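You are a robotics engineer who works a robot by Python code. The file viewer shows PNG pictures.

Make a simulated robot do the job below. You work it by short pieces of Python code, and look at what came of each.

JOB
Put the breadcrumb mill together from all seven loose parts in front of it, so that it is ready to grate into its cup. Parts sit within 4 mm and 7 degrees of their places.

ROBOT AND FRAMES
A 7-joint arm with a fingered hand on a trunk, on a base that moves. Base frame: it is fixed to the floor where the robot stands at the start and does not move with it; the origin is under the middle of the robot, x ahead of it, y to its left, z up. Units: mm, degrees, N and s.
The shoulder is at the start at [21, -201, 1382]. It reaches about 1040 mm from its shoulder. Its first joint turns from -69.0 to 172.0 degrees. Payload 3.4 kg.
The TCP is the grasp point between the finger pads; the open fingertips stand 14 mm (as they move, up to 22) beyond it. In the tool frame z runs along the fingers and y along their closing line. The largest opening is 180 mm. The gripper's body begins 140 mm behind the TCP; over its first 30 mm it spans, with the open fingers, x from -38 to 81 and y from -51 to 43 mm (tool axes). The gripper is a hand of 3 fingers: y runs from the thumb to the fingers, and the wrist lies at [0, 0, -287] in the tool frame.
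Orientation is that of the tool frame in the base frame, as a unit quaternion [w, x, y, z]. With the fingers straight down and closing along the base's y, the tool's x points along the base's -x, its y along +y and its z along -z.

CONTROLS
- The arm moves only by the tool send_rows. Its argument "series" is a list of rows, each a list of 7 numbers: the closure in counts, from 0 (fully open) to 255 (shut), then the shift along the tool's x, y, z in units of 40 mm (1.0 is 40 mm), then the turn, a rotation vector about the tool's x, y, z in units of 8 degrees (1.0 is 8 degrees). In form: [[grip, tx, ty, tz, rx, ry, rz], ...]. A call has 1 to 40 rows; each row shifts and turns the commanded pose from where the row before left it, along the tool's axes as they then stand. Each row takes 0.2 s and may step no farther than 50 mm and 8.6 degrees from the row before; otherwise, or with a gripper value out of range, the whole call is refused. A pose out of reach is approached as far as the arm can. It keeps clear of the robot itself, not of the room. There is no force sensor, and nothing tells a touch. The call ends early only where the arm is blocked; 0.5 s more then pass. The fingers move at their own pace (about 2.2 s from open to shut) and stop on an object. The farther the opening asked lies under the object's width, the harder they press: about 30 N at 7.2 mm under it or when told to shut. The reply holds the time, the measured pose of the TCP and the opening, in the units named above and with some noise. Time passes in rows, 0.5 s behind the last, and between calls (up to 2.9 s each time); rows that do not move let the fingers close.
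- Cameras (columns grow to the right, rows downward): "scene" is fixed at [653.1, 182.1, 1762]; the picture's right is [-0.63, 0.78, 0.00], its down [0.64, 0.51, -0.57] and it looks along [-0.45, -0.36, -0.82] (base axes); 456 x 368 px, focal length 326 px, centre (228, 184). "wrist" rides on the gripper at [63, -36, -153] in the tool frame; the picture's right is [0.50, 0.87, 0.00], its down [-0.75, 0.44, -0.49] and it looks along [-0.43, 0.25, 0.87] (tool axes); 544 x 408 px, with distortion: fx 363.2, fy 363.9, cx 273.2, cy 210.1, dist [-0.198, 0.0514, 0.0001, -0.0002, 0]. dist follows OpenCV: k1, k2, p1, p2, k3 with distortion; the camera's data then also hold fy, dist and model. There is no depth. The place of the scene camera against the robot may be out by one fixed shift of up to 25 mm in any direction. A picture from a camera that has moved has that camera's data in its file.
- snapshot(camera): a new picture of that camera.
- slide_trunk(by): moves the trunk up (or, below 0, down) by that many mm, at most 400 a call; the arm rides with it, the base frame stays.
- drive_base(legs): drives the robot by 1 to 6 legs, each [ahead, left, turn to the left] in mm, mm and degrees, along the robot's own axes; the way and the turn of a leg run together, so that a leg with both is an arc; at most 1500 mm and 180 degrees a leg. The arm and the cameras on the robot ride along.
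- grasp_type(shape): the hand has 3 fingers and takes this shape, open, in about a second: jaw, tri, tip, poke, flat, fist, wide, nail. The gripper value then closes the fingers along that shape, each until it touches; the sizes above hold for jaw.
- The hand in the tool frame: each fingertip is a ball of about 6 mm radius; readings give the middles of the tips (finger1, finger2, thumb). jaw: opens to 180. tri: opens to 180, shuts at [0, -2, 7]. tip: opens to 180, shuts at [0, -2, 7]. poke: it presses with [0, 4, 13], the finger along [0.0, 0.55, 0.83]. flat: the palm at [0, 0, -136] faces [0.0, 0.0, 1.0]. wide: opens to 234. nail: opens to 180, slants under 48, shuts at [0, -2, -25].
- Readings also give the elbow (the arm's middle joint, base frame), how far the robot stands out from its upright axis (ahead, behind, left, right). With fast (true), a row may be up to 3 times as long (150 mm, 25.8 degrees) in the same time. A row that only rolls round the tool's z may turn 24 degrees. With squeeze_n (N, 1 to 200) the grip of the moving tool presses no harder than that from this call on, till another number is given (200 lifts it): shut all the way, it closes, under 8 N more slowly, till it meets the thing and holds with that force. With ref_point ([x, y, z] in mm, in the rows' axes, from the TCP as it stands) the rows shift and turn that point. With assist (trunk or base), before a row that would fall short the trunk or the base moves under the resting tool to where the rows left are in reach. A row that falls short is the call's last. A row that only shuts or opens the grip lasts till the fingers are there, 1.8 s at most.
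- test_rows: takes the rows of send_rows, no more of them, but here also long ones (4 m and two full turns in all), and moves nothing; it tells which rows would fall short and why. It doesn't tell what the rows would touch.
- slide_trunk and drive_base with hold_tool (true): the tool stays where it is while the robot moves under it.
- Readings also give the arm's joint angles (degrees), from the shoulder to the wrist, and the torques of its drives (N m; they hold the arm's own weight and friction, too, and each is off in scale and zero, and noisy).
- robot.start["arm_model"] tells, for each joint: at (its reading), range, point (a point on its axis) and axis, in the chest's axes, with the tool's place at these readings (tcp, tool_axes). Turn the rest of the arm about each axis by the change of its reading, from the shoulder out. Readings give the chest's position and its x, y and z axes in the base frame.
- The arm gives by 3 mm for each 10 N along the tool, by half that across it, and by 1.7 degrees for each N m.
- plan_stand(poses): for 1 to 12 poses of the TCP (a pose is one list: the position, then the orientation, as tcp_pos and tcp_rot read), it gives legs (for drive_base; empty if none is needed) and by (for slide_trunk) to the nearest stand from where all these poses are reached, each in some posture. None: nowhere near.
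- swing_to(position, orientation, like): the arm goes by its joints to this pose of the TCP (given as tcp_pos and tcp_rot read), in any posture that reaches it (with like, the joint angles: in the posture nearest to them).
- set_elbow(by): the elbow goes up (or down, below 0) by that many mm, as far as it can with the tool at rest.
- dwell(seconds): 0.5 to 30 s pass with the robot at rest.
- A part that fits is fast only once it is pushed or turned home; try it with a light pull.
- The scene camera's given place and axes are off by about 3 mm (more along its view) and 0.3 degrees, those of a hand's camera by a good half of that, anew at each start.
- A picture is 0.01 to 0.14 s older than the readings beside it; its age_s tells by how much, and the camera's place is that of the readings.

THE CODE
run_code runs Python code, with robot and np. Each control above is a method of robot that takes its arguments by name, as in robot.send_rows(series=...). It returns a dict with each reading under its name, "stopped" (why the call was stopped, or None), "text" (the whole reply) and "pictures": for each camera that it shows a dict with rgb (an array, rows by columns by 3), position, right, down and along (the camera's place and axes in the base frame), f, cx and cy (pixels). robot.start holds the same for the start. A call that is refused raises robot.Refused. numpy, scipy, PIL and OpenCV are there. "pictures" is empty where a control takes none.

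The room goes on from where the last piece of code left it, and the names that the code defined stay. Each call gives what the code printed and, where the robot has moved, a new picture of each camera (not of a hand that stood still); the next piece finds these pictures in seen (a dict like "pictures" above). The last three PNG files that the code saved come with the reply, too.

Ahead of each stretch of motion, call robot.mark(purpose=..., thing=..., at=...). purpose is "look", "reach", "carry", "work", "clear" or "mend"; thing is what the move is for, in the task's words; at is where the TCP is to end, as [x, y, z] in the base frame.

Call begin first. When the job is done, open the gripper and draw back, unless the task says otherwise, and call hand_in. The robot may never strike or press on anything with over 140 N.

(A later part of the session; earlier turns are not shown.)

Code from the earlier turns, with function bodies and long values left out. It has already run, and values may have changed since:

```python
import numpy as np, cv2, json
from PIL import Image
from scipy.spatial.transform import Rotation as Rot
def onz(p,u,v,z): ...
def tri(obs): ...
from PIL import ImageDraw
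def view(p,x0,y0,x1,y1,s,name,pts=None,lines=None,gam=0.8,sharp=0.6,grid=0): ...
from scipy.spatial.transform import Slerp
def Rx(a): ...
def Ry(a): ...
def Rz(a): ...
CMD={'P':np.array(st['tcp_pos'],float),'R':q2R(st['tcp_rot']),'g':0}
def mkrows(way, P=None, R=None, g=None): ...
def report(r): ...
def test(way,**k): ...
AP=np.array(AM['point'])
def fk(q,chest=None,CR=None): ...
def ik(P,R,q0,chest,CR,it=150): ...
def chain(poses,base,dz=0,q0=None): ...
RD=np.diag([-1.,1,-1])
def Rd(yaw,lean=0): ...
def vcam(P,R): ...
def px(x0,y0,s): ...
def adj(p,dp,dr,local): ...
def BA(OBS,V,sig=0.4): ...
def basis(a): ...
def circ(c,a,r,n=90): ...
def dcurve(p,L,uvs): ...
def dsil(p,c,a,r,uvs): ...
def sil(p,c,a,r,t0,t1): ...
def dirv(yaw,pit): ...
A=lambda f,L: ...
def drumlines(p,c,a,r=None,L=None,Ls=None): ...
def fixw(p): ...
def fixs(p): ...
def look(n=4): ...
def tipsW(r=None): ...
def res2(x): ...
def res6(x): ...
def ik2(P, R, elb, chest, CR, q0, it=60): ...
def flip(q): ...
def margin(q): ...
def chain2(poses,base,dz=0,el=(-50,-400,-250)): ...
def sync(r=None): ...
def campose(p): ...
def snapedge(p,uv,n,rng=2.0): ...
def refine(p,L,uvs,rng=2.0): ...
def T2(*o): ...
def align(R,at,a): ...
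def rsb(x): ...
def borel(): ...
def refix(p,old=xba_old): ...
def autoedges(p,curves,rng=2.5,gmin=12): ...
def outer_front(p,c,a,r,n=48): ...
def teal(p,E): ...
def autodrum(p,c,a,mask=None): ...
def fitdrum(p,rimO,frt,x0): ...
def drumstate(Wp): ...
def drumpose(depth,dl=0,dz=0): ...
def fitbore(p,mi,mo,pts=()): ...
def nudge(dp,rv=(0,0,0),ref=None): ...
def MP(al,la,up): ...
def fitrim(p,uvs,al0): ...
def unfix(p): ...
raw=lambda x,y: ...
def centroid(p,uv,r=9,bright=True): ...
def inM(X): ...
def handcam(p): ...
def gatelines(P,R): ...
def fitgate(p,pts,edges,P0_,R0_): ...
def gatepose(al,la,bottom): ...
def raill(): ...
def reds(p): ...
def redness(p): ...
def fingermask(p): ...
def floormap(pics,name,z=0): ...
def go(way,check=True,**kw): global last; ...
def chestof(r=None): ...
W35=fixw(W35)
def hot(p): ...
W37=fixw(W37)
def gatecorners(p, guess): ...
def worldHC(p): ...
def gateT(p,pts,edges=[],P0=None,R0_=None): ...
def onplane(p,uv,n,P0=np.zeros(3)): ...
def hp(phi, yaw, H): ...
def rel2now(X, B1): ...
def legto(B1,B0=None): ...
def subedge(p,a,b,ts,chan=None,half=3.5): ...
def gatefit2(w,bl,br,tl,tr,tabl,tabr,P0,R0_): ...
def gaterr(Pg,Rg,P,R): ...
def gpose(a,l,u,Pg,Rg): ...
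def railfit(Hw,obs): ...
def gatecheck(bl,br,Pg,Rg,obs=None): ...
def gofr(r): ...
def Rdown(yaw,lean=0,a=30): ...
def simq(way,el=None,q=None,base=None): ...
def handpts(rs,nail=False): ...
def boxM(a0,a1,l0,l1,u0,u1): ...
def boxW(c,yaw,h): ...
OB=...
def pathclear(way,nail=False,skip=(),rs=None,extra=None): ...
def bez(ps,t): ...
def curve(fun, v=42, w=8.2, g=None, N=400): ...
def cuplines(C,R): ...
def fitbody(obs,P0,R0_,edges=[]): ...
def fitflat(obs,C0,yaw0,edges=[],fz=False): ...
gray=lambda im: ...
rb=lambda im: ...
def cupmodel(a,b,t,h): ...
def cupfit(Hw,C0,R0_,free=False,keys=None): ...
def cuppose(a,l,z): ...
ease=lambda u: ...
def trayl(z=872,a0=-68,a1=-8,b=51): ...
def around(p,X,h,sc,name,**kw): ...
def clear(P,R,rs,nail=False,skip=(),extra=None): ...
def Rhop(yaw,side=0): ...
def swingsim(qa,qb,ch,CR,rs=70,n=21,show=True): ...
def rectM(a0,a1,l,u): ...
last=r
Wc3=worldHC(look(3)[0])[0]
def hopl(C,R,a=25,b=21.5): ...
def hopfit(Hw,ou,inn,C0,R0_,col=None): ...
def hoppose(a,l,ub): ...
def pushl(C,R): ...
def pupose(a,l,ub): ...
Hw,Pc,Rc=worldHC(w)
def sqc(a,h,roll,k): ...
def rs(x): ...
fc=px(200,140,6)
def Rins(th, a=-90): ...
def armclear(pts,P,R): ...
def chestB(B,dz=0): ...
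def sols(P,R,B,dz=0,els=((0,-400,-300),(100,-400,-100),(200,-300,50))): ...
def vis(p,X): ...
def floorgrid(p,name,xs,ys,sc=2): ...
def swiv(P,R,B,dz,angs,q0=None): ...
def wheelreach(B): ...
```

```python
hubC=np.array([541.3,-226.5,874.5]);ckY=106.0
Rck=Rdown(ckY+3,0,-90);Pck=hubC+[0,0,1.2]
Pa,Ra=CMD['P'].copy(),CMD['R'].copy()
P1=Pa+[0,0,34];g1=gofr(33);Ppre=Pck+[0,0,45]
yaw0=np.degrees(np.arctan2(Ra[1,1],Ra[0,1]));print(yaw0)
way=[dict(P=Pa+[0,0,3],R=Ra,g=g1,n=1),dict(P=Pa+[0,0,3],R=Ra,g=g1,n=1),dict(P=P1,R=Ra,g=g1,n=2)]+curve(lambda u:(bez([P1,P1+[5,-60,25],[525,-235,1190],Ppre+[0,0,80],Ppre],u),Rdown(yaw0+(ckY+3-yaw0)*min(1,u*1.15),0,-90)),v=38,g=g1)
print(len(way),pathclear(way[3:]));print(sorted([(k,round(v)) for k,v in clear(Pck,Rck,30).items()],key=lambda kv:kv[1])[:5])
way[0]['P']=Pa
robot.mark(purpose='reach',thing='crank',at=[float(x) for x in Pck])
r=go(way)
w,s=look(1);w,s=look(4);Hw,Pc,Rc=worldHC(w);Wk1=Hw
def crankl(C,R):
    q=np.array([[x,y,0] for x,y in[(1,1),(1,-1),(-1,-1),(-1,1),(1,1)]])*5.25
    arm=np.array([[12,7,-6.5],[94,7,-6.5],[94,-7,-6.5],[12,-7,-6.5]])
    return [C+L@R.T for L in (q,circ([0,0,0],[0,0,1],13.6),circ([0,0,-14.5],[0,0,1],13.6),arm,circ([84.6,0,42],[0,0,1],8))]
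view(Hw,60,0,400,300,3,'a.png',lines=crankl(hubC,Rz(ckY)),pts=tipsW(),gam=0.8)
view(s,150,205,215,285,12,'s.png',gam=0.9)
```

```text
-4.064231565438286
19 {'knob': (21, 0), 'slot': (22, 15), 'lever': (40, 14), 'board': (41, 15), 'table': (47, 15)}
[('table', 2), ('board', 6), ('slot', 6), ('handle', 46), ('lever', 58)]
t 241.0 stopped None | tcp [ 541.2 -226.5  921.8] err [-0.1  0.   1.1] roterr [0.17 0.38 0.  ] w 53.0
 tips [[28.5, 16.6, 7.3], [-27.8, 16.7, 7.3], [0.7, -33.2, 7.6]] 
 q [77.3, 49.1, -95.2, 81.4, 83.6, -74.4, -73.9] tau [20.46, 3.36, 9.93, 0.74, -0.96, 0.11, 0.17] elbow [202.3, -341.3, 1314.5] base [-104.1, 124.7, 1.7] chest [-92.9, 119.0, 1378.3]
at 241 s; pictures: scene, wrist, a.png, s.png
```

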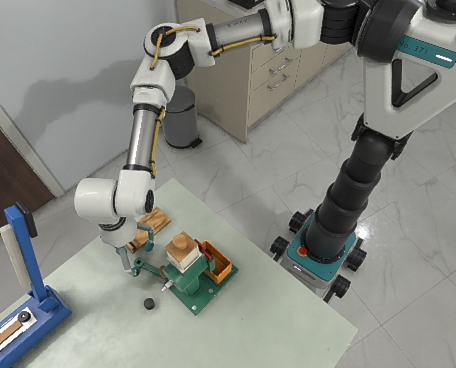

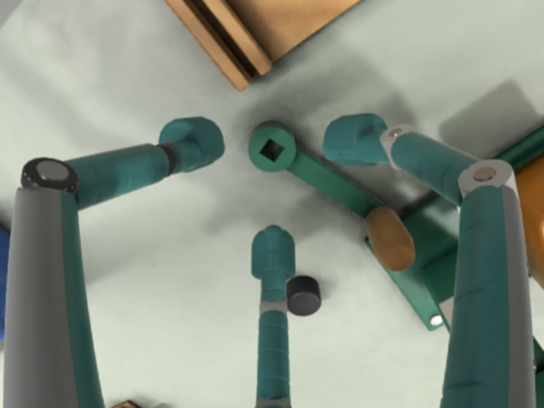

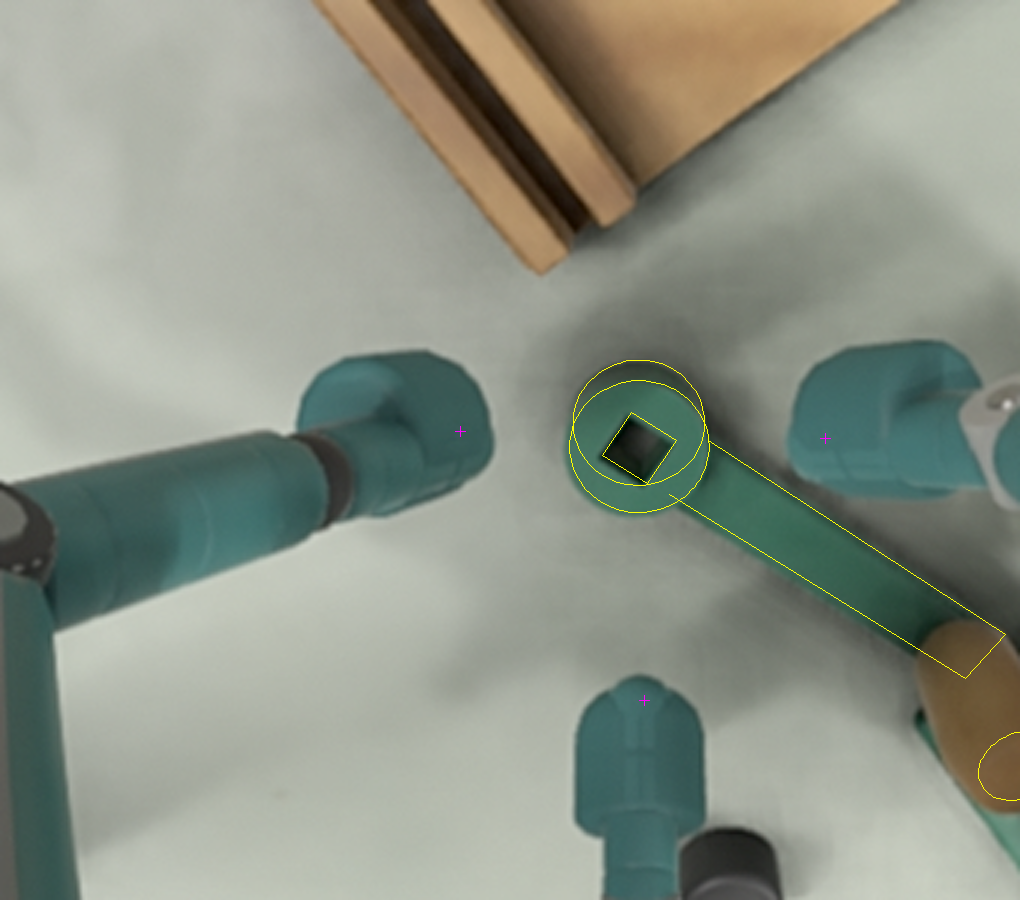

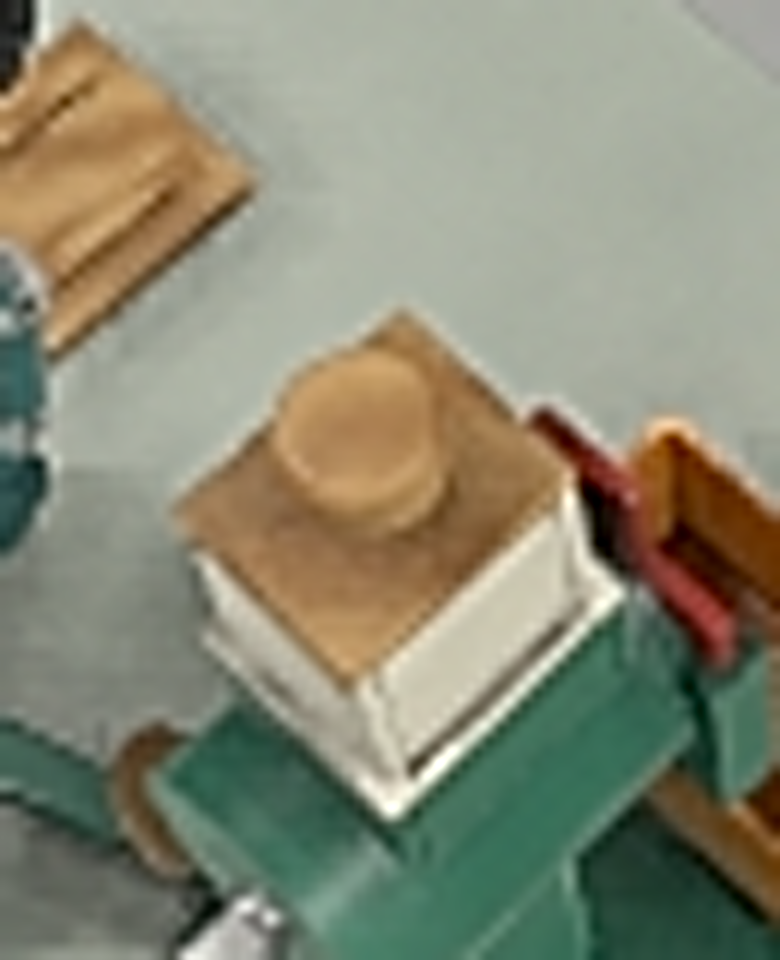

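```python
fk1=around(Wk1,hubC+[-5,20,0],55,9,'a.png',gam=0.6)
f3=px(60,0,3)
cr=tri([(Wk1,*f3(541,274)),(Wc3,*fc(838,358))]);print('cradle corner',cr)
print('thumb at grip height',Pck+Rck@np.array([0,-27,7]))
```

```text
a.png origin 245 112 scale 9
cradle corner (array([ 530.36, -265.13,  887.68]), [0.2, 0.2])
thumb at grip height [ 550.09 -252.03  868.7 ]
at 241 s; pictures: a.png
```

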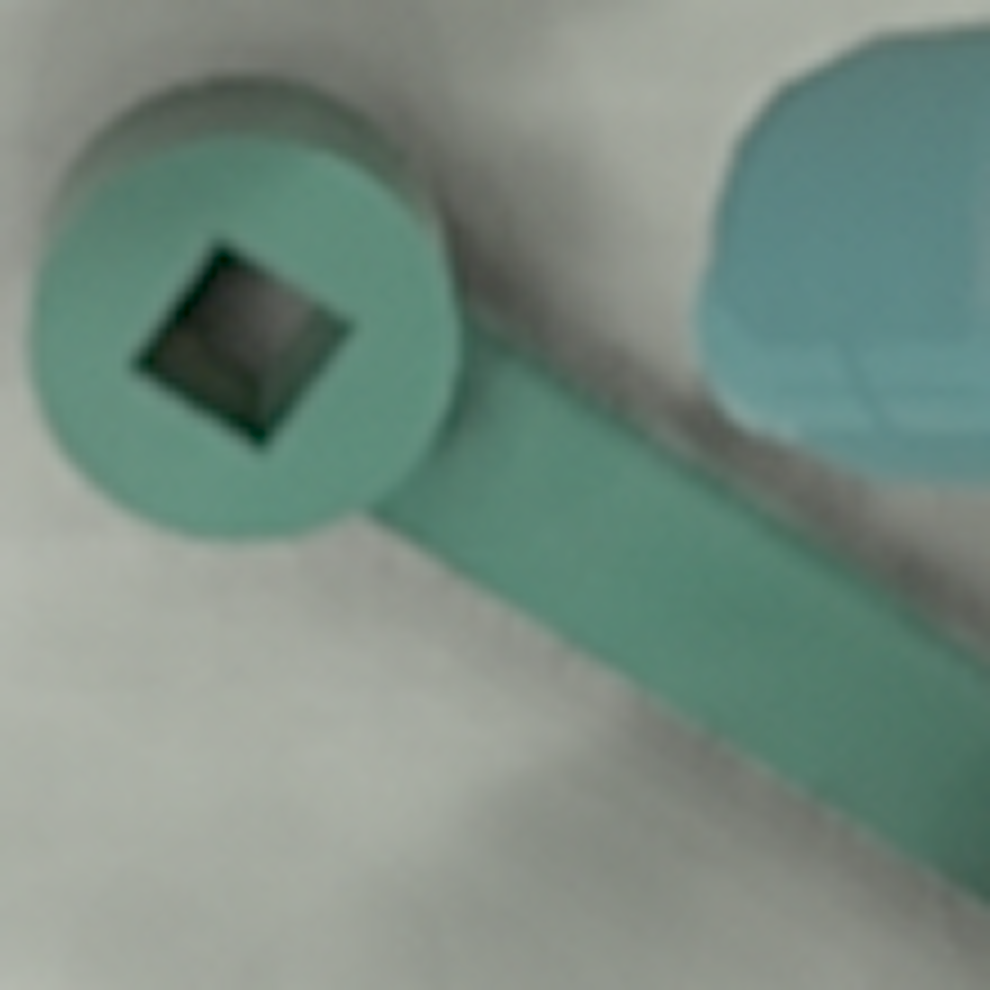

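```python
sq=np.array([onz(Wk1,*fk1(*uv),874.5) for uv in [(219,233),(358,323),(262,455),(126,365)]]);hubC=sq.mean(0)
e1=[onz(Wk1,*fk1(*uv),868) for uv in [(372,514),(985,908)]];d=e1[1]-e1[0];ckY=np.degrees(np.arctan2(d[1],d[0]))
print(hubC,ckY,np.linalg.norm(sq-np.roll(sq,1,0),axis=1),[np.degrees(np.arctan2(d[1],d[0])).round(1) for d in sq-np.roll(sq,1,0)])
off=(CMD['P']-Pc)*0.8;print(CMD['P']-Pc)
Rck=Rdown(ckY+1.5,0,-90);Pck=hubC+[0,0,1.0]+off
g1=gofr(28.5)
r=go([dict(P=Pck+[0,0,22],R=Rck,g=g1,n=2),dict(P=Pck+[0,0,7],R=Rck,g=g1,n=2),dict(P=Pck,R=Rck,g=g1,n=2)],squeeze_n=24)
w,s=look(1);w,s=look(3);Hw,Pc,Rc=worldHC(w)
view(Hw,170,90,410,290,4,'a.png',lines=crankl(hubC,Rz(ckY)),pts=tipsW(),gam=0.7)
print((Pc+np.array(last['fingertips'])@Rc.T-hubC)@Rz(ckY))
```

```text
[ 542.24 -226.71  874.5 ] 104.9473880178354 [10.84 10.86 11.1  10.9 ] [np.float64(-165.0), np.float64(105.0), np.float64(15.2), np.float64(-76.3)]
[-0.5   0.93 -2.55]
t 242.6 stopped None | tcp [ 540.6 -226.6  874.2] err [-1.25 -0.64  0.74] roterr [-0.03  0.23  0.23] w 43.8
 tips [[25.2, 15.1, 6.3], [-25.3, 13.7, 6.9], [0.0, -28.7, 6.8]] 
 q [73.0, 46.9, -95.4, 77.5, 81.7, -70.4, -72.3] tau [20.34, 3.21, 9.83, 0.38, -0.97, 0.17, 0.09] elbow [205.1, -327.4, 1291.4] base [-104.2, 124.7, 1.7] chest [-92.8, 119.2, 1378.3]
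[[ 14.48  26.32  -5.5 ]
 [ 14.52 -24.19  -6.28]
 [-28.58  -0.12  -6.12]]
at 243 s; pictures: scene, wrist, a.png
```

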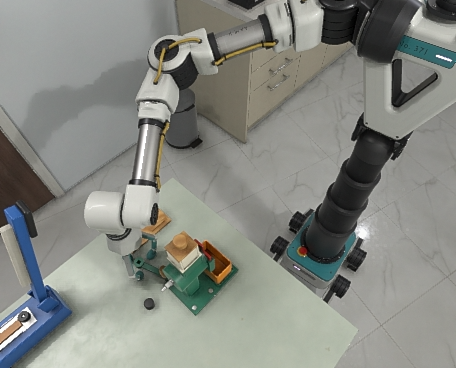

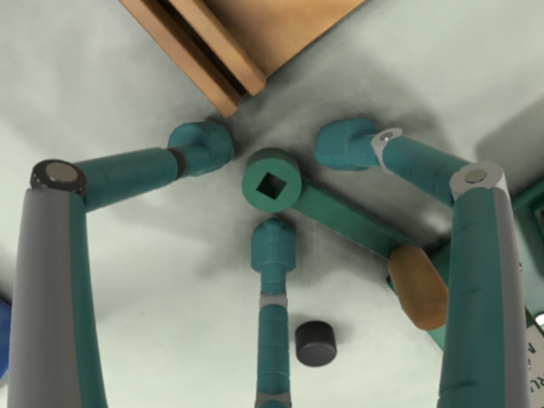

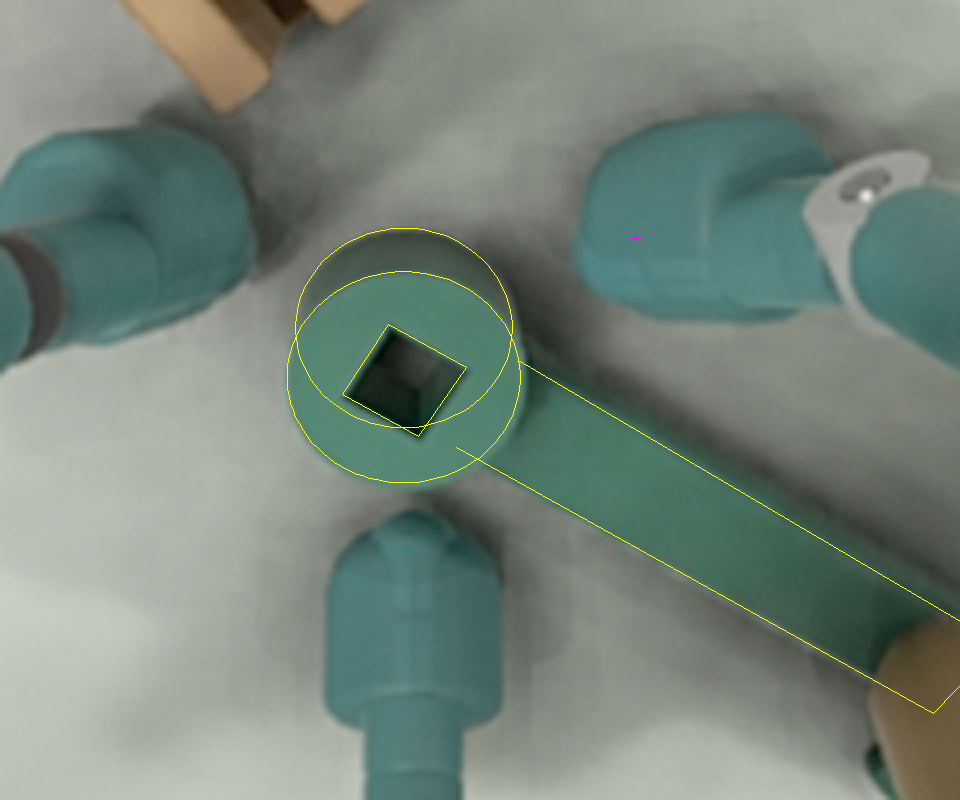

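```python
Pa,Ra=CMD['P'].copy(),CMD['R'].copy()
r=go([dict(P=Pa,R=Ra,g=238,n=1),dict(P=Pa,R=Ra,g=238,n=2)],squeeze_n=24)
robot.mark(purpose='carry',thing='crank',at=[float(x) for x in MP(106,0,0)])
r=go([dict(P=Pa+[0,0,8],R=Ra,n=1),dict(P=Pa+[3,-3,40],R=Ra,n=2)])
w,s=look(1);w,s=look(4);Hw,Pc,Rc=worldHC(w);Wk2=Hw
view(Hw,190,110,450,350,4,'a.png',gam=0.7)
```

```text
t 244.2 stopped None | tcp [ 540.6 -226.9  873.7] err [-1.25 -0.94  0.24] roterr [-0.03  0.23  0.23] w 24.3
 tips [[16.0, 9.0, 6.8], [-15.0, 9.5, 7.1], [-0.1, -15.6, 5.6]] 
 q [73.0, 46.9, -95.4, 77.4, 81.7, -70.4, -72.4] tau [21.53, 2.11, 10.11, 1.59, -0.46, 0.19, 0.08] elbow [205.1, -327.4, 1291.4] base [-104.2, 124.7, 1.7] chest [-92.9, 118.9, 1378.3]
t 245.5 stopped None | tcp [ 544.5 -228.1  912.6] err [-0.35  0.86 -0.86] roterr [-0.13  0.1   0.23] w 25.0
 tips [[15.2, 9.4, 6.5], [-15.0, 9.5, 7.1], [-0.2, -14.4, 5.3]] 
 q [76.1, 48.2, -94.7, 79.8, 82.8, -73.7, -71.9] tau [22.57, 2.3, 10.58, 0.39, -0.78, -0.04, 0.09] elbow [202.8, -332.8, 1308.4] base [-104.2, 124.8, 1.7] chest [-92.9, 117.4, 1380.0]
at 246 s; pictures: scene, wrist, a.png
```

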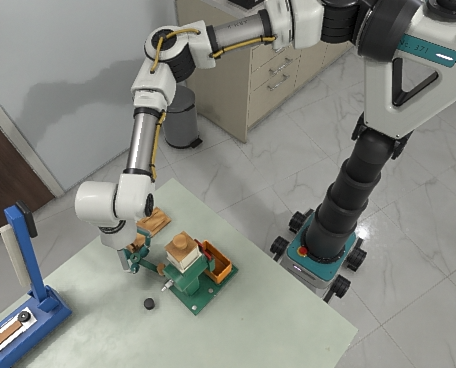

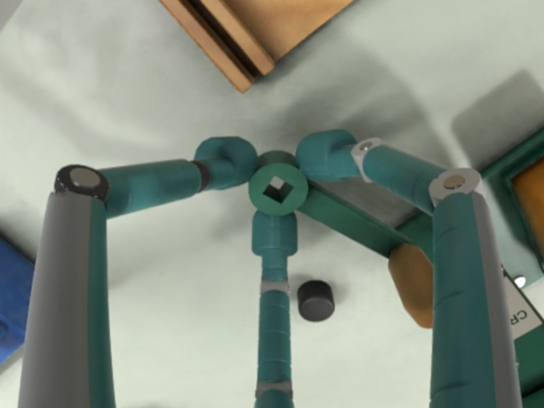

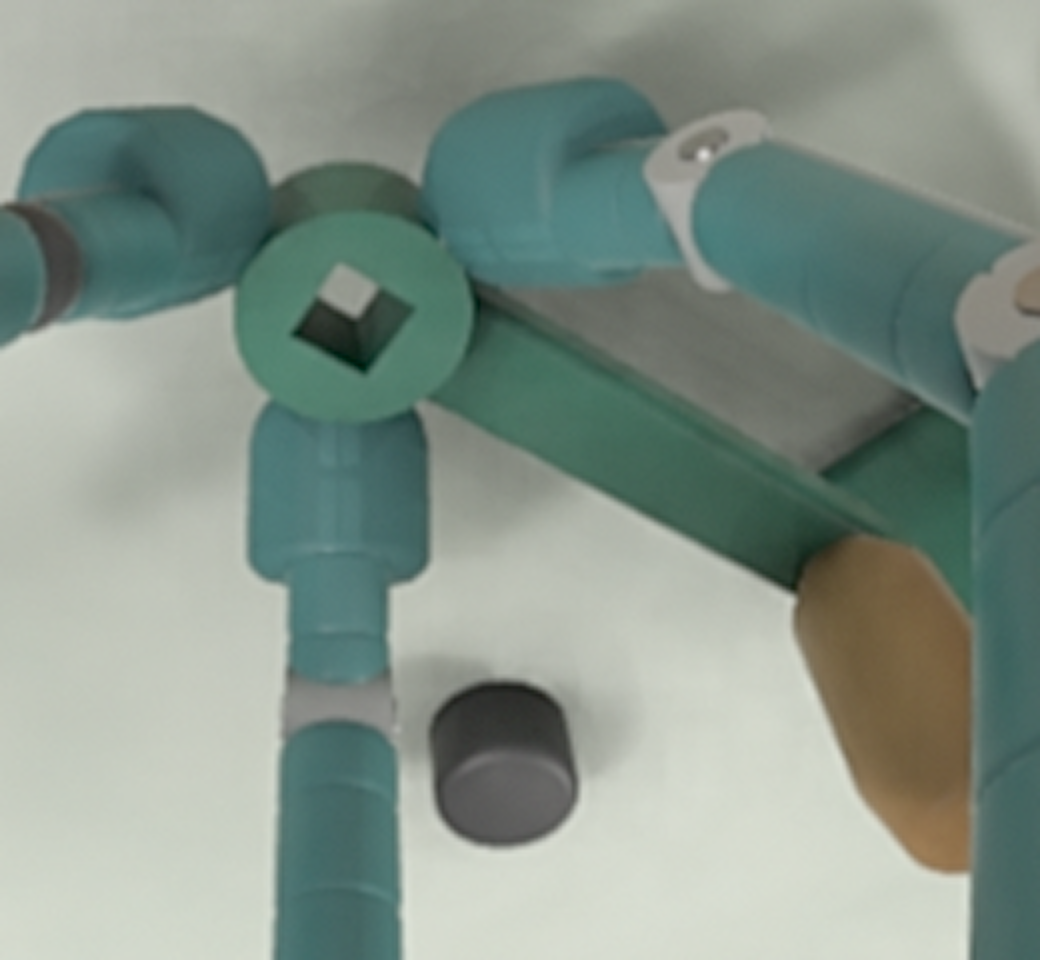

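```python
BF=[1060,-735,165.]
B0=np.array(last['robot x, y, heading'])
Pcar=np.r_[B0[:2],0]+Rz(B0[2])@np.array([500,-540,1170.]);Rcar=Rz(B0[2]-BF[2])@Rins(-17)
Pa,Ra=CMD['P'].copy(),CMD['R'].copy();sl_=Slerp([0,1],Rot.from_matrix([Ra,Rcar]))
print(Pcar,np.degrees(np.linalg.norm(Rot.from_matrix(Ra.T@Rcar).as_rotvec())))
way=curve(lambda u:(bez([Pa,Pa+[0,-20,110],[480,-330,1130],Pcar],u),sl_(u**1.5).as_matrix()),v=36,w=7.5)
exk=np.array([[0,y,z,r_] for y,z,r_ in[(0,7,14),(30,11,8),(60,11,8),(88,11,9),(85,-10,11),(85,-32,11)]])
print(len(way),pathclear(way,rs=17,extra=exk,skip=('handle',)))
wayF=[dict(P=rel2now(X,BF),R=Rcar) for X in (MP(190,0,60),MP(150,0,0),MP(104,0,0))]+[dict(P=rel2now(MP(104,0,0),BF),R=Rz(B0[2]-BF[2])@Rins(-80))]
print(test(way));print(test(way+wayF))
qend=simq(way[:]+[],el=[-150,-400,1200]) if 0 else None
rows,poses=mkrows(way);ch,CR=chestof();q=np.array(last['joint angles'])
for i,(P,R,g) in enumerate(poses):
    e0=np.array(last['elbow']);q,e,pts=ik2(P,R,e0+(np.array([-200,-330,1150.])-e0)*(i+1)/len(poses),ch,CR,q);print(P.round(),R[:,2].round(2),q.round(),pts[3].round(),pts[5].round())
```

```text
[ 411.6  -400.13 1170.  ] 165.5919915742909
23 {'slot': (44, 0), 'lever': (48, 0), 'barrel': (51, 0), 'plate': (57, 0), 'table': (61, 0)}
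every row is in reach
fingertips at the last pose, as now bent (base frame): [[422.0, -412.0, 1182.0], [420.0, -403.0, 1153.0], [413.0, -385.0, 1175.0]]
every row is in reach
fingertips at the last pose, as now bent (base frame): [[579.0, -383.0, 1004.0], [573.0, -354.0, 998.0], [573.0, -365.0, 1026.0]]
[ 543. -237.  947.] [ 0.03 -0.06 -1.  ] [ 72.  51. -86.  85.  76. -80. -73.] [ 195. -346. 1300.] [ 535. -219. 1234.]
[ 539. -245.  972.] [ 0.07 -0.14 -0.99] [ 68.  53. -79.  91.  68. -86. -75.] [ 183. -354. 1290.] [ 518. -205. 1256.]
[ 534. -253.  992.] [ 0.12 -0.21 -0.97] [ 64.  54. -73.  96.  61. -90. -78.] [ 171. -361. 1279.] [ 499. -193. 1271.]
[ 529. -262. 1010.] [ 0.18 -0.28 -0.94] [ 60.  55. -68. 101.  54. -94. -81.] [ 160. -366. 1269.] [ 477. -182. 1281.]
[ 523. -270. 1025.] [ 0.24 -0.34 -0.91] [ 56.  56. -64. 106.  47. -97. -86.] [ 147. -372. 1258.] [ 454. -173. 1287.]
[ 518. -278. 1040.] [ 0.3  -0.39 -0.87] [ 52.  57. -60. 111.  41. -98. -90.] [ 133. -377. 1248.] [ 430. -167. 1290.]
[ 512. -286. 1053.] [ 0.37 -0.43 -0.82] [ 46.  58. -56. 115.  34. -99. -95.] [ 117. -382. 1237.] [ 405. -163. 1289.]
[ 506. -293. 1065.] [ 0.44 -0.46 -0.77] [  40.   59.  -51.  118.   27.  -99. -101.] [  98. -387. 1226.] [ 380. -162. 1287.]
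[ 500. -301. 1076.] [ 0.51 -0.48 -0.72] [  34.   60.  -46.  122.   20.  -97. -107.] [  77. -392. 1215.] [ 354. -164. 1282.]
[ 493. -309. 1086.] [ 0.58 -0.49 -0.66] [  26.   61.  -40.  125.   13.  -95. -113.] [  53. -397. 1204.] [ 328. -169. 1275.]
[ 487. -317. 1096.] [ 0.64 -0.48 -0.6 ] [  17.   61.  -33.  127.    6.  -91. -120.] [  25. -400. 1194.] [ 303. -178. 1267.]
[ 481. -324. 1105.] [ 0.7  -0.47 -0.53] [   7.   61.  -25.  129.   -0.  -85. -126.] [  -6. -402. 1185.] [ 279. -189. 1258.]
[ 474. -332. 1113.] [ 0.76 -0.45 -0.47] [  -3.   60.  -17.  130.   -6.  -78. -132.] [ -39. -403. 1178.] [ 255. -203. 1247.]
[ 468. -339. 1121.] [ 0.82 -0.41 -0.4 ] [ -13.   58.   -8.  130.  -11.  -70. -137.] [ -74. -400. 1173.] [ 233. -220. 1237.]
[ 461. -346. 1128.] [ 0.86 -0.37 -0.34] [ -21.   56.   -0.  130.  -15.  -61. -142.] [-108. -395. 1169.] [ 213. -240. 1226.]
[ 455. -354. 1135.] [ 0.91 -0.32 -0.28] [ -28.   53.    7.  129.  -18.  -50. -147.] [-140. -387. 1166.] [ 195. -263. 1216.]
[ 449. -361. 1141.] [ 0.94 -0.25 -0.22] [ -34.   50.   13.  128.  -21.  -39. -152.] [-168. -377. 1163.] [ 179. -288. 1206.]
[ 442. -368. 1147.] [ 0.97 -0.19 -0.17] [ -37.   47.   18.  125.  -22.  -28. -156.] [-190. -367. 1160.] [ 165. -314. 1196.]
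[ 436. -374. 1153.] [ 0.99 -0.11 -0.12] [ -39.   45.   23.  122.  -23.  -17. -161.] [-206. -358. 1158.] [ 153. -342. 1188.]
[ 430. -381. 1158.] [ 1.   -0.03 -0.08] [ -41.   43.   26.  118.  -24.   -6. -164.] [-215. -353. 1158.] [ 144. -372. 1181.]
[ 424. -388. 1162.] [ 1.    0.05 -0.05] [ -40.   42.   30.  113.  -29.    6. -164.] [-218. -350. 1155.] [ 137. -403. 1176.]
[ 418. -394. 1166.] [ 0.99  0.14 -0.02] [ -38.   41.   33.  108.  -35.   18. -163.] [-213. -343. 1144.] [ 133. -434. 1172.]
[ 412. -400. 1170.] [ 0.97  0.23 -0.  ] [ -36.   40.   35.  103.  -35.   28. -168.] [-205. -343. 1139.] [ 132. -465. 1170.]
at 246 s; pictures: scene, wrist
```

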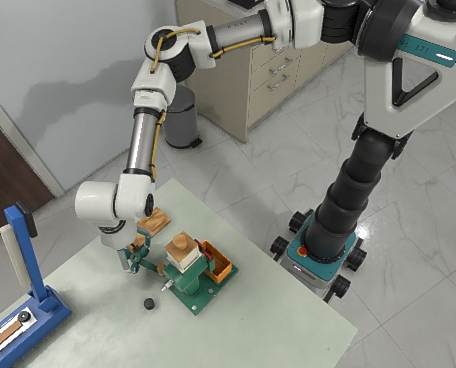

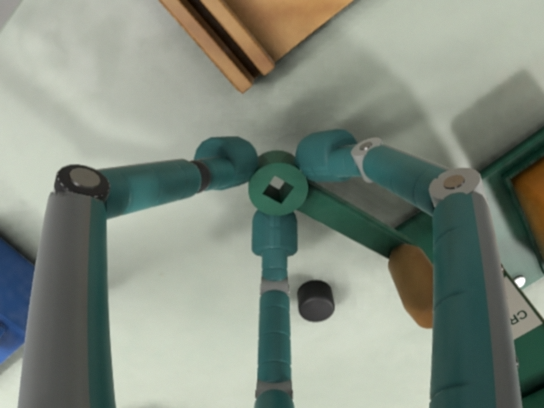

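```python
def ylr(R):
    z=R[:,2];yaw=np.degrees(np.arctan2(z[1],z[0]));lean=np.degrees(np.arccos(-z[2]))
    M=(Rz(yaw)@Ry(-lean)).T@R@RD.T;return yaw,lean,np.degrees(np.arctan2(M[1,0],M[0,0]))
ye,le,ae=ylr(Rcar);print(ye,le,ae)
M=Ra@RD.T;sum0=np.degrees(np.arctan2(M[1,0],M[0,0]));print(sum0)
if ae>0: ae-=360
def Rpath(u,y0=55):
    yaw=y0+(ye-y0)*u**2.2;tot=sum0+(ye+ae-sum0)*u
    return Rdown(yaw,le*u**1.2,tot-yaw)
way=curve(lambda u:(bez([Pa,Pa+[0,-20,120],[470,-350,1130],Pcar],u**0.85),Rpath(u**1.15)),v=36,w=8)
print(len(way),pathclear(way,rs=17,extra=exk,skip=('handle',)))
print(test(way+wayF))
rows,poses=mkrows(way);ch,CR=chestof();q=np.array(last['joint angles'])
for i,(P,R,g) in enumerate(poses):
    e0=np.array(last['elbow']);q,e,pts=ik2(P,R,e0+(np.array([-120,-350,1130.])-e0)*(i+1)/len(poses),ch,CR,q);print(P.round(),R[:,2].round(2),q.round(),pts[3].round(),pts[5].round())
```

```text
13.016966793465087 90.0 163.0
16.447388017835404
26 {'lever': (36, 0), 'slot': (42, 0), 'barrel': (46, 0), 'post': (58, 0), 'plate': (58, 0)}
Traceback (most recent call last):
  File "code185", line 12, in <module>
    print(test(way+wayF))
          ~~~~^^^^^^^^^^
  File "code5", line 44, in test
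    return robot.test_rows(series=rows)['text']
           ~~~~~~~~~~~~~~~^^^^^^^^^^^^^
Refused: the rows must be a list of 1 to 40 entries
at 246 s; pictures: none, as the robot has not moved
```

```python
def showq(way,el,step=2):
    rows,poses=mkrows(way);ch,CR=chestof();q=np.array(last['joint angles']);e0=np.array(last['elbow'])
    for i,(P,R,g) in enumerate(poses):
        q,e,pts=ik2(P,R,e0+(np.array(el,float)-e0)*(i+1)/len(poses),ch,CR,q)
        if i%step==0 or i==len(poses)-1: print(P.round(),R[:,2].round(2),q.round(),pts[3].round(),pts[5].round())
showq(way,[-120,-350,1130])
print(test(way+[dict(w_,n=2) for w_ in wayF]))
```

```text
[ 543. -236.  944.] [ 0.02  0.02 -1.  ] [ 72.  51. -85.  82.  81. -78. -67.] [ 193. -349. 1302.] [ 539. -243. 1231.]
[ 537. -249.  982.] [ 0.07  0.09 -0.99] [ 63.  56. -67.  87.  78. -84. -54.] [ 162. -369. 1282.] [ 518. -276. 1267.]
[ 528. -263. 1011.] [ 0.12  0.17 -0.98] [ 52.  57. -48.  91.  76. -88. -43.] [ 133. -381. 1257.] [ 493. -312. 1292.]
[ 519. -278. 1035.] [ 0.19  0.25 -0.95] [ 41.  57. -30.  94.  75. -91. -32.] [ 107. -386. 1232.] [ 465. -348. 1309.]
[ 508. -292. 1057.] [ 0.26  0.32 -0.91] [ 32.  56. -14.  96.  76. -92. -21.] [  83. -387. 1211.] [ 435. -384. 1319.]
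[ 498. -306. 1076.] [ 0.33  0.39 -0.86] [ 24.  55.  -1.  99.  78. -93.  -9.] [  58. -387. 1192.] [ 402. -417. 1323.]
[ 487. -320. 1093.] [ 0.42  0.44 -0.79] [ 16.  54.  11. 101.  80. -91.   2.] [  33. -386. 1176.] [ 366. -447. 1321.]
[ 475. -334. 1108.] [ 0.51  0.48 -0.71] [  9.  52.  21. 103.  83. -88.  13.] [   5. -384. 1161.] [ 329. -473. 1313.]
[ 464. -347. 1122.] [ 0.61  0.5  -0.62] [  2.  50.  30. 106.  86. -84.  24.] [ -26. -379. 1147.] [ 290. -492. 1299.]
[ 452. -360. 1135.] [ 0.7   0.5  -0.51] [ -6.  47.  38. 108.  90. -77.  34.] [ -61. -371. 1133.] [ 250. -503. 1280.]
[ 441. -373. 1146.] [ 0.8   0.46 -0.38] [-13.  44.  44. 111.  93. -69.  43.] [ -99. -359. 1121.] [ 211. -506. 1255.]
[ 429. -384. 1157.] [ 0.89  0.4  -0.24] [-21.  40.  48. 115.  96. -57.  51.] [-140. -342. 1112.] [ 174. -498. 1225.]
[ 417. -395. 1166.] [ 0.95  0.29 -0.08] [-28.  36.  49. 118. 101. -42.  57.] [-182. -326. 1110.] [ 144. -479. 1190.]
[ 412. -400. 1170.] [ 0.97  0.23 -0.  ] [-31.  35.  48. 120. 105. -33.  57.] [-202. -319. 1113.] [ 132. -465. 1170.]
every row is in reach
fingertips at the last pose, as now bent (base frame): [[579.0, -382.0, 1004.0], [573.0, -354.0, 999.0], [573.0, -364.0, 1026.0]]
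at 246 s; pictures: scene, wrist
```

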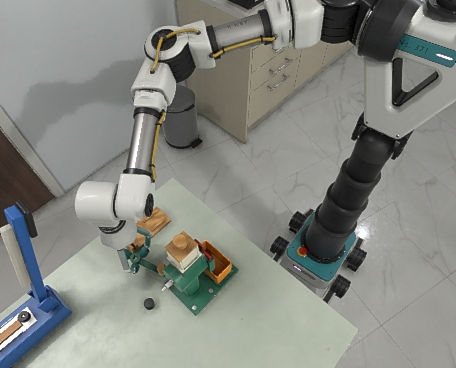

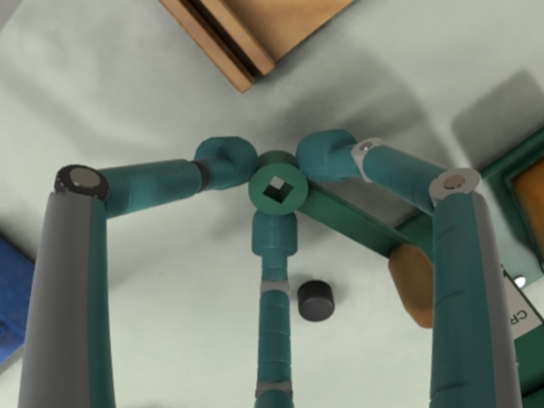

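```python
r=go(way)
w,s=look(1);w,s=look(3);Hw,Pc,Rc=worldHC(w)
view(Hw,190,110,450,350,4,'a.png',gam=0.7)
def robotpts(r=None):
    r=r or last;ch,CR=chestof(r);B=np.array(r['robot x, y, heading']);P,R,pts,axs=fk(np.array(r['joint angles']),ch,CR)
    X=[]
    for a,b,rr in [(pts[1],pts[3],70),(pts[3],pts[5],55),(pts[5]-axs[5]*60,pts[5]+axs[5]*60,62)]:
        for t in np.linspace(0,1,7):X.append(np.r_[a+(b-a)*t,rr])
    h=np.vstack([handpts(17),exk]);X+=list(np.c_[P+h[:,:3]@R.T,h[:,3]])
    X=np.array(X);X[:,:3]=(X[:,:3]-np.r_[B[:2],0])@Rz(B[2])
    Y=[[a*202,b*202,80,84] for a in(1,-1) for b in(1,-1)]+[[a*110,b*110,200,120] for a in(1,-1) for b in(1,-1)]+[[0,0,z,140] for z in(500,700,860,1000,1200)]+[[0,200,1380,150],[0,280,1200,100],[0,280,1000,100]]
    return np.vstack([X,Y])
ROOM=dict(wall=boxW([800,-1375-500,1000],-4.2,[2500,500,1000]),leg=boxW([300,-330,430],0,[20,20,430]),leg2=boxW([325,-170,430],0,[20,20,430]),step=boxW([1500,-100,50],-4.2,[730,305,50]),
 bin=boxW([-400,-1150,250],0,[150,150,250]),cab=boxW([-975,-1100,450],0,[300,385,450]),farwall=boxW([2650,0,1000],-4.2,[500,2500,1000]),card2=boxW([1500,130,1005],-4,[300,105,145]))
def drivecheck(Bs,X=None):
    X=robotpts() if X is None else X;B=np.array(last['robot x, y, heading'],float);best={};legs=[]
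    for B1 in Bs:
        leg=legto(B1,B);legs.append(leg)
        for t in np.linspace(0,1,21):
            th=leg[2]*t;p=np.r_[B[:2],0]+Rz(B[2]+th/2)@np.array([leg[0]*t,leg[1]*t,0])*np.sinc(np.radians(th)/2/np.pi)
            W=p+X[:,:3]@Rz(B[2]+th).T
            for k,(c,Rb,h) in {**OB,**ROOM}.items():
                if k in('table',): 
                    c=c+[0,0,60];h=h-[0,0,60]
                d=np.abs((W-c)@Rb)-h;v=(np.linalg.norm(np.maximum(d,0),axis=1)+np.minimum(d.max(1),0)-X[:,3]).min()
                if k not in best or v<best[k][0]:best[k]=(round(v),len(legs),round(t,2))
        B=np.array(B1,float)
    print(dict(sorted(best.items(),key=lambda kv:kv[1][0])[:8]));return legs
Bs=[[-130,-480,12],[200,-790,50],[650,-810,85],[1000,-800,122],BF]
legs=drivecheck(Bs);print(np.array(legs))
```

```text
t 251.8 stopped None | tcp [ 408.7 -398.9 1168.3] err [-2.9   1.23 -1.7 ] roterr [-0.03 -0.11  0.35] w 24.7
 tips [[14.8, 9.8, 5.6], [-15.0, 9.5, 7.1], [0.2, -15.1, 6.0]] 
 q [121.4, 124.5, -125.8, 113.8, 165.0, -16.8, 11.9] tau [-0.64, -10.64, 11.31, 2.54, 0.32, 0.07, 0.13] elbow [-221.6, -412.0, 1257.0] base [-104.2, 124.7, 1.7] chest [-99.1, 114.5, 1374.6]
{'step': (35, 5, np.float64(0.65)), 'wall': (40, 2, np.float64(0.8)), 'card': (43, 5, np.float64(0.55)), 'card2': (45, 5, np.float64(0.15)), 'bin': (81, 2, np.float64(0.35)), 'leg': (101, 2, np.float64(0.9)), 'leg2': (122, 1, np.float64(0.1)), 'lever': (123, 5, np.float64(1.0))}
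[[ -97.87 -598.11   10.3 ]
 [ 125.49 -443.77   38.  ]
 [ 156.15 -430.05   35.  ]
 [ -73.25 -348.69   37.  ]
 [  -9.8   -90.04   43.  ]]
at 252 s; pictures: scene, wrist, a.png
```

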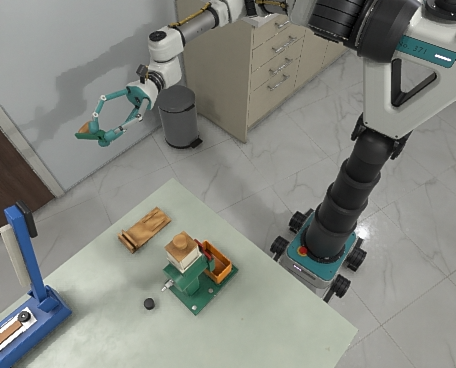

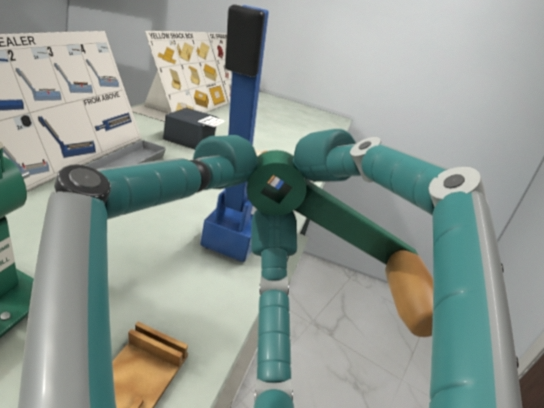

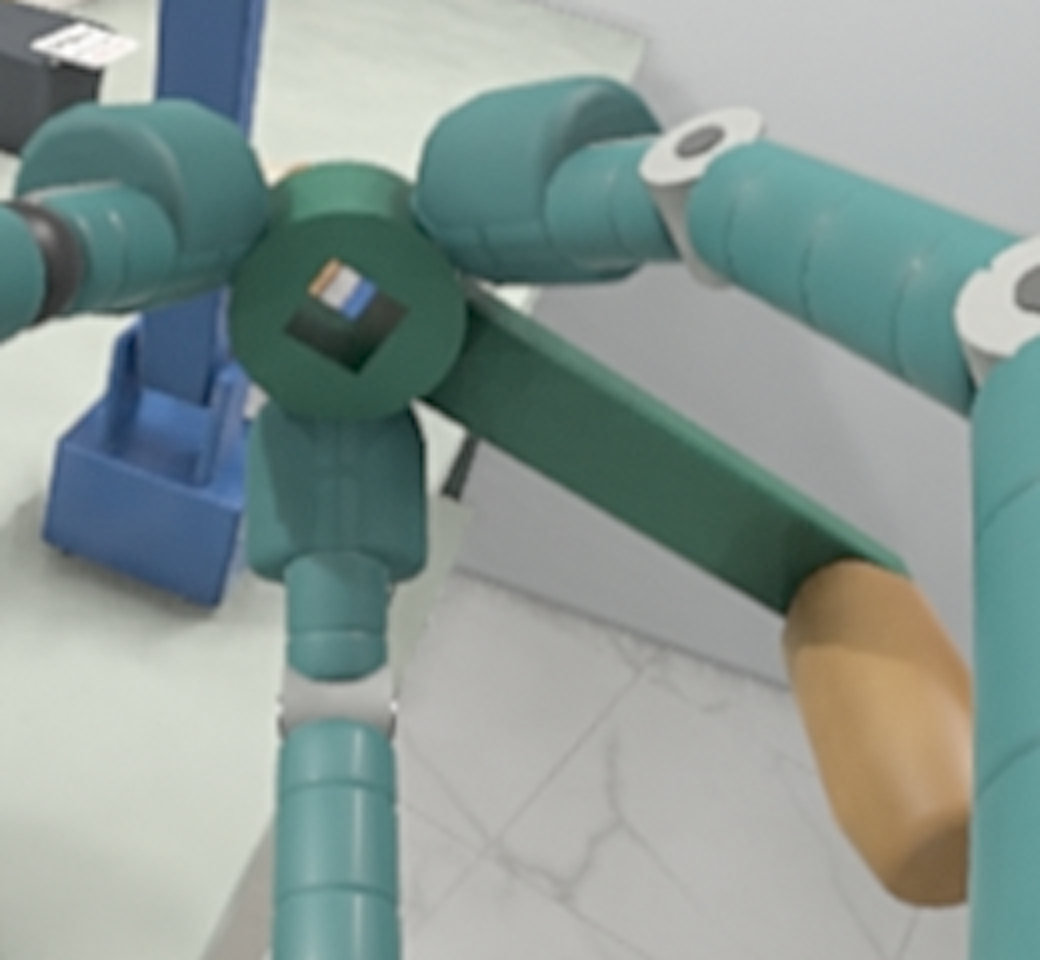

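```python
ch,CR=chestof();qs=np.array(last['joint angles'])
for Pe in (Pcar,Pcar+[0,0,20],Pcar+[10,20,0]):
  for el in ([-120,-350,1130],[-60,-400,1150]):
    qe,e,pts=ik2(Pe,Rcar,np.array(el,float),ch,CR,np.array([-25,38,45,115,105,-33,57.]))
    print(Pe,qe.round(),pts[3].round(),swingsim(qs,qe,ch,CR,rs=17,show=False))
qe,e,pts=ik2(Pcar,Rcar,np.array([-120,-350,1130.]),ch,CR,np.array([-25,38,45,115,105,-33,57.]))
swingsim(qs,qe,ch,CR,rs=17,n=11)
```

```text
[ 411.6  -400.13 1170.  ] [-31.  36.  48. 120. 103. -33.  60.] [-203. -324. 1107.] ((88, 'knob', np.float64(0.7000000000000001)), 258, 1170)
[ 411.6  -400.13 1170.  ] [-36.  40.  47. 120. 109. -27.  56.] [-215. -346. 1136.] ((77, 'knob', np.float64(0.7000000000000001)), 251, 1170)
[ 411.6  -400.13 1190.  ] [-30.  35.  49. 122.  99. -35.  64.] [-198. -324. 1104.] ((100, 'knob', np.float64(0.7000000000000001)), 392, 1173)
[ 411.6  -400.13 1190.  ] [-34.  39.  49. 122. 103. -30.  63.] [-209. -341. 1127.] ((89, 'knob', np.float64(0.65)), 376, 1173)
[ 421.6  -380.13 1170.  ] [-32.  36.  44. 123.  98. -29.  64.] [-203. -328. 1111.] ((73, 'knob', np.float64(0.7000000000000001)), 228, 1170)
[ 421.6  -380.13 1170.  ] [-37.  42.  44. 122. 105. -22.  60.] [-214. -354. 1144.] ((63, 'knob', np.float64(0.7000000000000001)), 199, 1170)
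0.0 [ 408. -394. 1173.] [0.97 0.23 0.  ] elb [-222. -414. 1257.] lever 222
0.1 [ 431. -382. 1229.] [ 0.94  0.33 -0.08] elb [-194. -441. 1327.] lever 189
0.2 [ 468. -324. 1267.] [ 0.87  0.46 -0.16] elb [-143. -458. 1373.] lever 141
0.3 [ 500. -238. 1284.] [ 0.78  0.6  -0.2 ] elb [ -82. -464. 1389.] lever 115
0.4 [ 518. -149. 1290.] [ 0.67  0.71 -0.2 ] elb [ -24. -461. 1373.] lever 125
0.5 [ 524.  -79. 1295.] [ 0.59  0.79 -0.14] elb [  16. -451. 1331.] knob 110
0.6 [ 525.  -49. 1302.] [ 0.56  0.82 -0.04] elb [  30. -435. 1272.] knob 93
0.7 [ 528.  -69. 1300.] [0.61 0.79 0.06] elb [  13. -415. 1207.] knob 88
0.8 [ 524. -142. 1278.] [0.72 0.68 0.12] elb [ -36. -390. 1150.] knob 107
0.9 [ 494. -258. 1229.] [0.87 0.49 0.11] elb [-111. -360. 1114.] lever 116
1.0 [ 412. -400. 1170.] [0.97 0.23 0.  ] elb [-203. -324. 1107.] lever 222
at 252 s; pictures: none, as the robot has not moved
```

```python
B0=np.array(last['robot x, y, heading']);toW=lambda X:np.r_[B0[:2],0]+Rz(B0[2])@np.array(X,float)
E0=ch+CR@(AP[1]+[0,-275,0]);print('E0',E0,'elbow-wrist',np.linalg.norm(AP[3]-AP[5]),'sh-elbow',np.linalg.norm(AP[3]-AP[1]))
def dev(qa,qb,n=13):
    Ps=np.array([fk(qa+(qb-qa)*t,ch,CR)[0] for t in np.linspace(0,1,n)]);a,b=Ps[0],Ps[-1];u=b-a
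    t=np.clip((Ps-a)@u/(u@u),0,1);return round(np.linalg.norm(Ps-a-t[:,None]*u,axis=1).max()),round(min(a[2],b[2])-Ps[:,2].min())
res=[]
for X in [(x,y,z) for x in(560,640) for y in(-500,-420,-340,-260) for z in(1150,1230,1300)]:
  for dy in (0,20):
   for lean in (90,65):
    Re=Rdown(ye+dy,lean,163)
    for el in ((50,-450,1100),(50,-550,1250)):
        qe,e,pts=ik2(toW(X),Re,toW(el),ch,CR,np.array([0,45,10,105,115,-35,45.]),it=35)
        if e<1 and margin(qe)>8 and qe[5]<-15: res.append((dev(qs,qe),X,dy,lean,qe.round(),((pts[5]-np.r_[B0[:2],0])@Rz(B0[2])).round()))
for x in sorted(res,key=lambda x:x[0][0])[:24]: print(*x)
```

```text
E0 [ -65.97 -352.66 1373.21] elbow-wrist 357.6934721238284 sh-elbow 386.09243711836683
(28, 0) (640, -260, 1150) 20 65 [ 15.  69. -25. 125.  51. -31. 126.] [ 418. -395. 1271.]
(33, 0) (640, -260, 1230) 20 65 [ 21.  70. -19. 128.  60. -41. 125.] [ 418. -395. 1351.]
(34, 0) (640, -260, 1300) 20 65 [ 32.  70. -18. 128.  68. -50. 125.] [ 418. -395. 1421.]
(53, 0) (640, -340, 1230) 20 65 [  9.  70.   0. 121.  78. -43. 106.] [ 418. -475. 1351.]
(54, 0) (640, -340, 1150) 20 65 [  3.  71.  -6. 119.  75. -31. 104.] [ 418. -475. 1271.]
(61, 0) (640, -420, 1300) 20 65 [ 12.  76.   9. 111.  97. -50.  93.] [ 418. -555. 1421.]
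(78, 0) (640, -500, 1300) 20 65 [ 15.  74.  12.  98. 104. -59.  80.] [ 418. -635. 1421.]
(78, 0) (640, -420, 1230) 20 65 [  4.  70.  12. 111.  93. -48.  89.] [ 418. -555. 1351.]
(81, 0) (560, -340, 1150) 20 65 [-34.  70.  26. 131.  74. -28. 105.] [ 338. -475. 1271.]
(85, 0) (640, -260, 1300) 20 65 [ 28.  46.  -0. 128.  63. -74. 114.] [ 418. -395. 1421.]
(86, 0) (640, -420, 1150) 20 65 [ -2.  70.   6. 109.  95. -38.  82.] [ 418. -555. 1271.]
(90, 0) (640, -500, 1230) 0 65 [-24.  77.  26. 116.  66. -33. 123.] [ 385. -551. 1351.]
(90, 0) (640, -500, 1300) 0 65 [-35.  83.  44. 116.  73. -37. 124.] [ 385. -551. 1421.]
(93, 0) (640, -340, 1300) 20 65 [-31.  93.  36. 121.  92. -28. 111.] [ 418. -475. 1421.]
(95, 0) (640, -420, 1230) 20 90 [-11.  68.  17. 105. 137. -26.  43.] [ 395. -569. 1230.]
(96, 0) (640, -420, 1300) 20 90 [ -9.  68.  23. 110. 122. -27.  62.] [ 395. -569. 1300.]
(97, 0) (560, -340, 1300) 20 65 [-12.  69.  33. 133.  84. -54. 110.] [ 338. -475. 1421.]
(97, 0) (640, -260, 1230) 20 65 [ 18.  44.   1. 128.  59. -67. 110.] [ 418. -395. 1351.]
(102, 0) (560, -340, 1230) 20 65 [-23.  68.  32. 133.  80. -44. 106.] [ 338. -475. 1351.]
(103, 0) (640, -420, 1150) 20 90 [ -7.  66.   7.  97. 154. -28.  20.] [ 395. -569. 1150.]
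(106, 0) (640, -260, 1150) 20 65 [  9.  43.  -1. 125.  56. -58. 104.] [ 418. -395. 1271.]
(109, 0) (640, -500, 1230) 20 65 [  7.  70.  15.  98. 103. -55.  75.] [ 418. -635. 1351.]
(116, 0) (560, -340, 1150) 20 90 [-32.  63.  24. 119. 149. -16.  23.] [ 315. -489. 1150.]
(118, 0) (640, -260, 1150) 20 90 [ -4.  42.   0. 121.  74. -21.  80.] [ 395. -409. 1150.]
at 252 s; pictures: none, as the robot has not moved
```

```python
for Bs in ([[-105,-540,32],[230,-775,62],[950,-810,100]],[[-110,-520,30],[200,-760,62],[600,-805,82],[950,-815,100]]):
    legs=drivecheck(Bs);print(np.array(legs))
```

```text
{'leg': (90, 1, np.float64(0.55)), 'bin': (108, 2, np.float64(0.1)), 'step': (114, 3, np.float64(1.0)), 'wall': (125, 2, np.float64(0.6)), 'leg2': (125, 1, np.float64(0.1)), 'table': (193, 3, np.float64(1.0)), 'card2': (204, 3, np.float64(1.0)), 'lever': (218, 1, np.float64(0.0))}
[[-195.71 -643.4    30.3 ]
 [  57.25 -409.94   30.  ]
 [  79.51 -729.92   38.  ]]
{'leg': (90, 1, np.float64(0.6)), 'bin': (114, 2, np.float64(0.15)), 'step': (119, 4, np.float64(1.0)), 'leg2': (124, 1, np.float64(0.1)), 'wall': (136, 2, np.float64(0.65)), 'table': (194, 4, np.float64(1.0)), 'card2': (209, 4, np.float64(1.0)), 'lever': (218, 1, np.float64(0.0))}
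[[-183.52 -624.94   28.3 ]
 [  43.26 -394.82   32.  ]
 [  81.22 -396.34   20.  ]
 [ -16.17 -351.21   18.  ]]
at 252 s; pictures: none, as the robot has not moved
```

```python
legs=drivecheck([[-115,-540,32],[230,-780,62]])
r=robot.drive_base(legs=legs);print(r['stopped']);last=r;sync();report(r)
```

```text
{'leg': (96, 1, np.float64(0.55)), 'bin': (102, 2, np.float64(0.1)), 'wall': (121, 2, np.float64(0.6)), 'leg2': (126, 1, np.float64(0.1)), 'lever': (218, 1, np.float64(0.0)), 'table': (235, 1, np.float64(0.0)), 'board': (248, 1, np.float64(0.0)), 'slot': (273, 1, np.float64(0.0))}
None
t 259.2 stopped None | tcp [ 941.1 -571.1 1168.4] err [0. 0. 0.] roterr [0. 0. 0.] w 24.7
 tips [[14.7, 7.7, 5.7], [-14.7, 8.9, 5.7], [0.3, -16.3, 5.7]] 
 q [121.4, 124.5, -125.9, 114.1, 165.0, -16.1, 12.1] tau [-0.33, -10.02, 11.56, 3.9, 0.2, 0.04, 0.02] elbow [646.7, -1129.3, 1258.1] base [238.3, -762.0, 62.6] chest [244.2, -766.8, 1375.3]
at 259 s; pictures: scene, wrist
```

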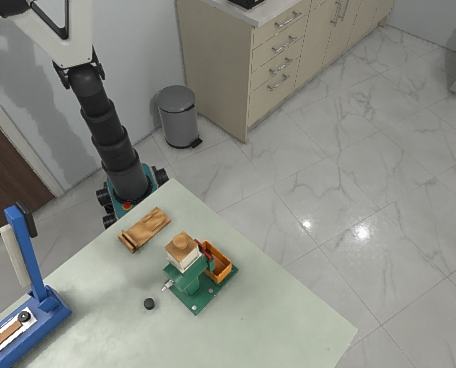

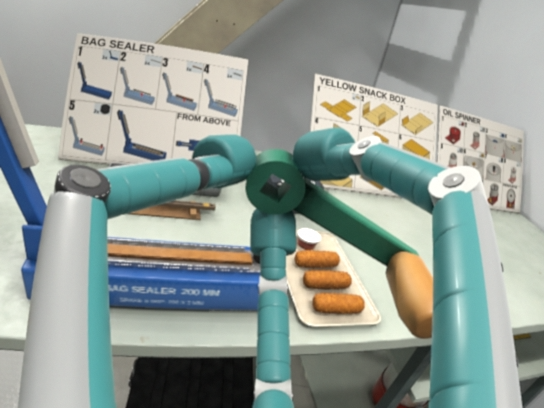

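```python
Wd1=worldHC(look(1)[0])[0]
legs=drivecheck([[950,-812,100]]);print(legs)
r=robot.drive_base(legs=legs);print(r['stopped']);last=r;sync();report(r)
w,s=look(1);Wd2=worldHC(w)[0]
view(Wd2,0,0,544,408,2,'a.png')
```

```text
{'leg': (103, 1, np.float64(0.05)), 'step': (116, 1, np.float64(1.0)), 'wall': (162, 1, np.float64(0.0)), 'bin': (180, 1, np.float64(0.0)), 'table': (195, 1, np.float64(1.0)), 'card2': (211, 1, np.float64(1.0)), 'sealer': (243, 1, np.float64(0.4)), 'leg2': (253, 1, np.float64(0.0))}
[[59.2743749953212, -723.8569422134324, 37.4]]
None
t 264.8 stopped None | tcp [1399.3 -223.8 1169.5] err [0. 0. 0.] roterr [0. 0. 0.] w 23.9
 tips [[14.7, 9.0, 5.5], [-14.7, 8.9, 5.7], [0.0, -15.5, 7.2]] 
 q [121.4, 124.5, -125.9, 114.1, 165.0, -16.1, 12.1] tau [-0.18, -10.06, 11.25, 3.5, 0.26, 0.02, 0.02] elbow [1509.2, -847.6, 1257.3] base [960.1, -810.0, 100.6] chest [968.7, -807.3, 1375.7]
at 265 s; pictures: scene, wrist, a.png
```

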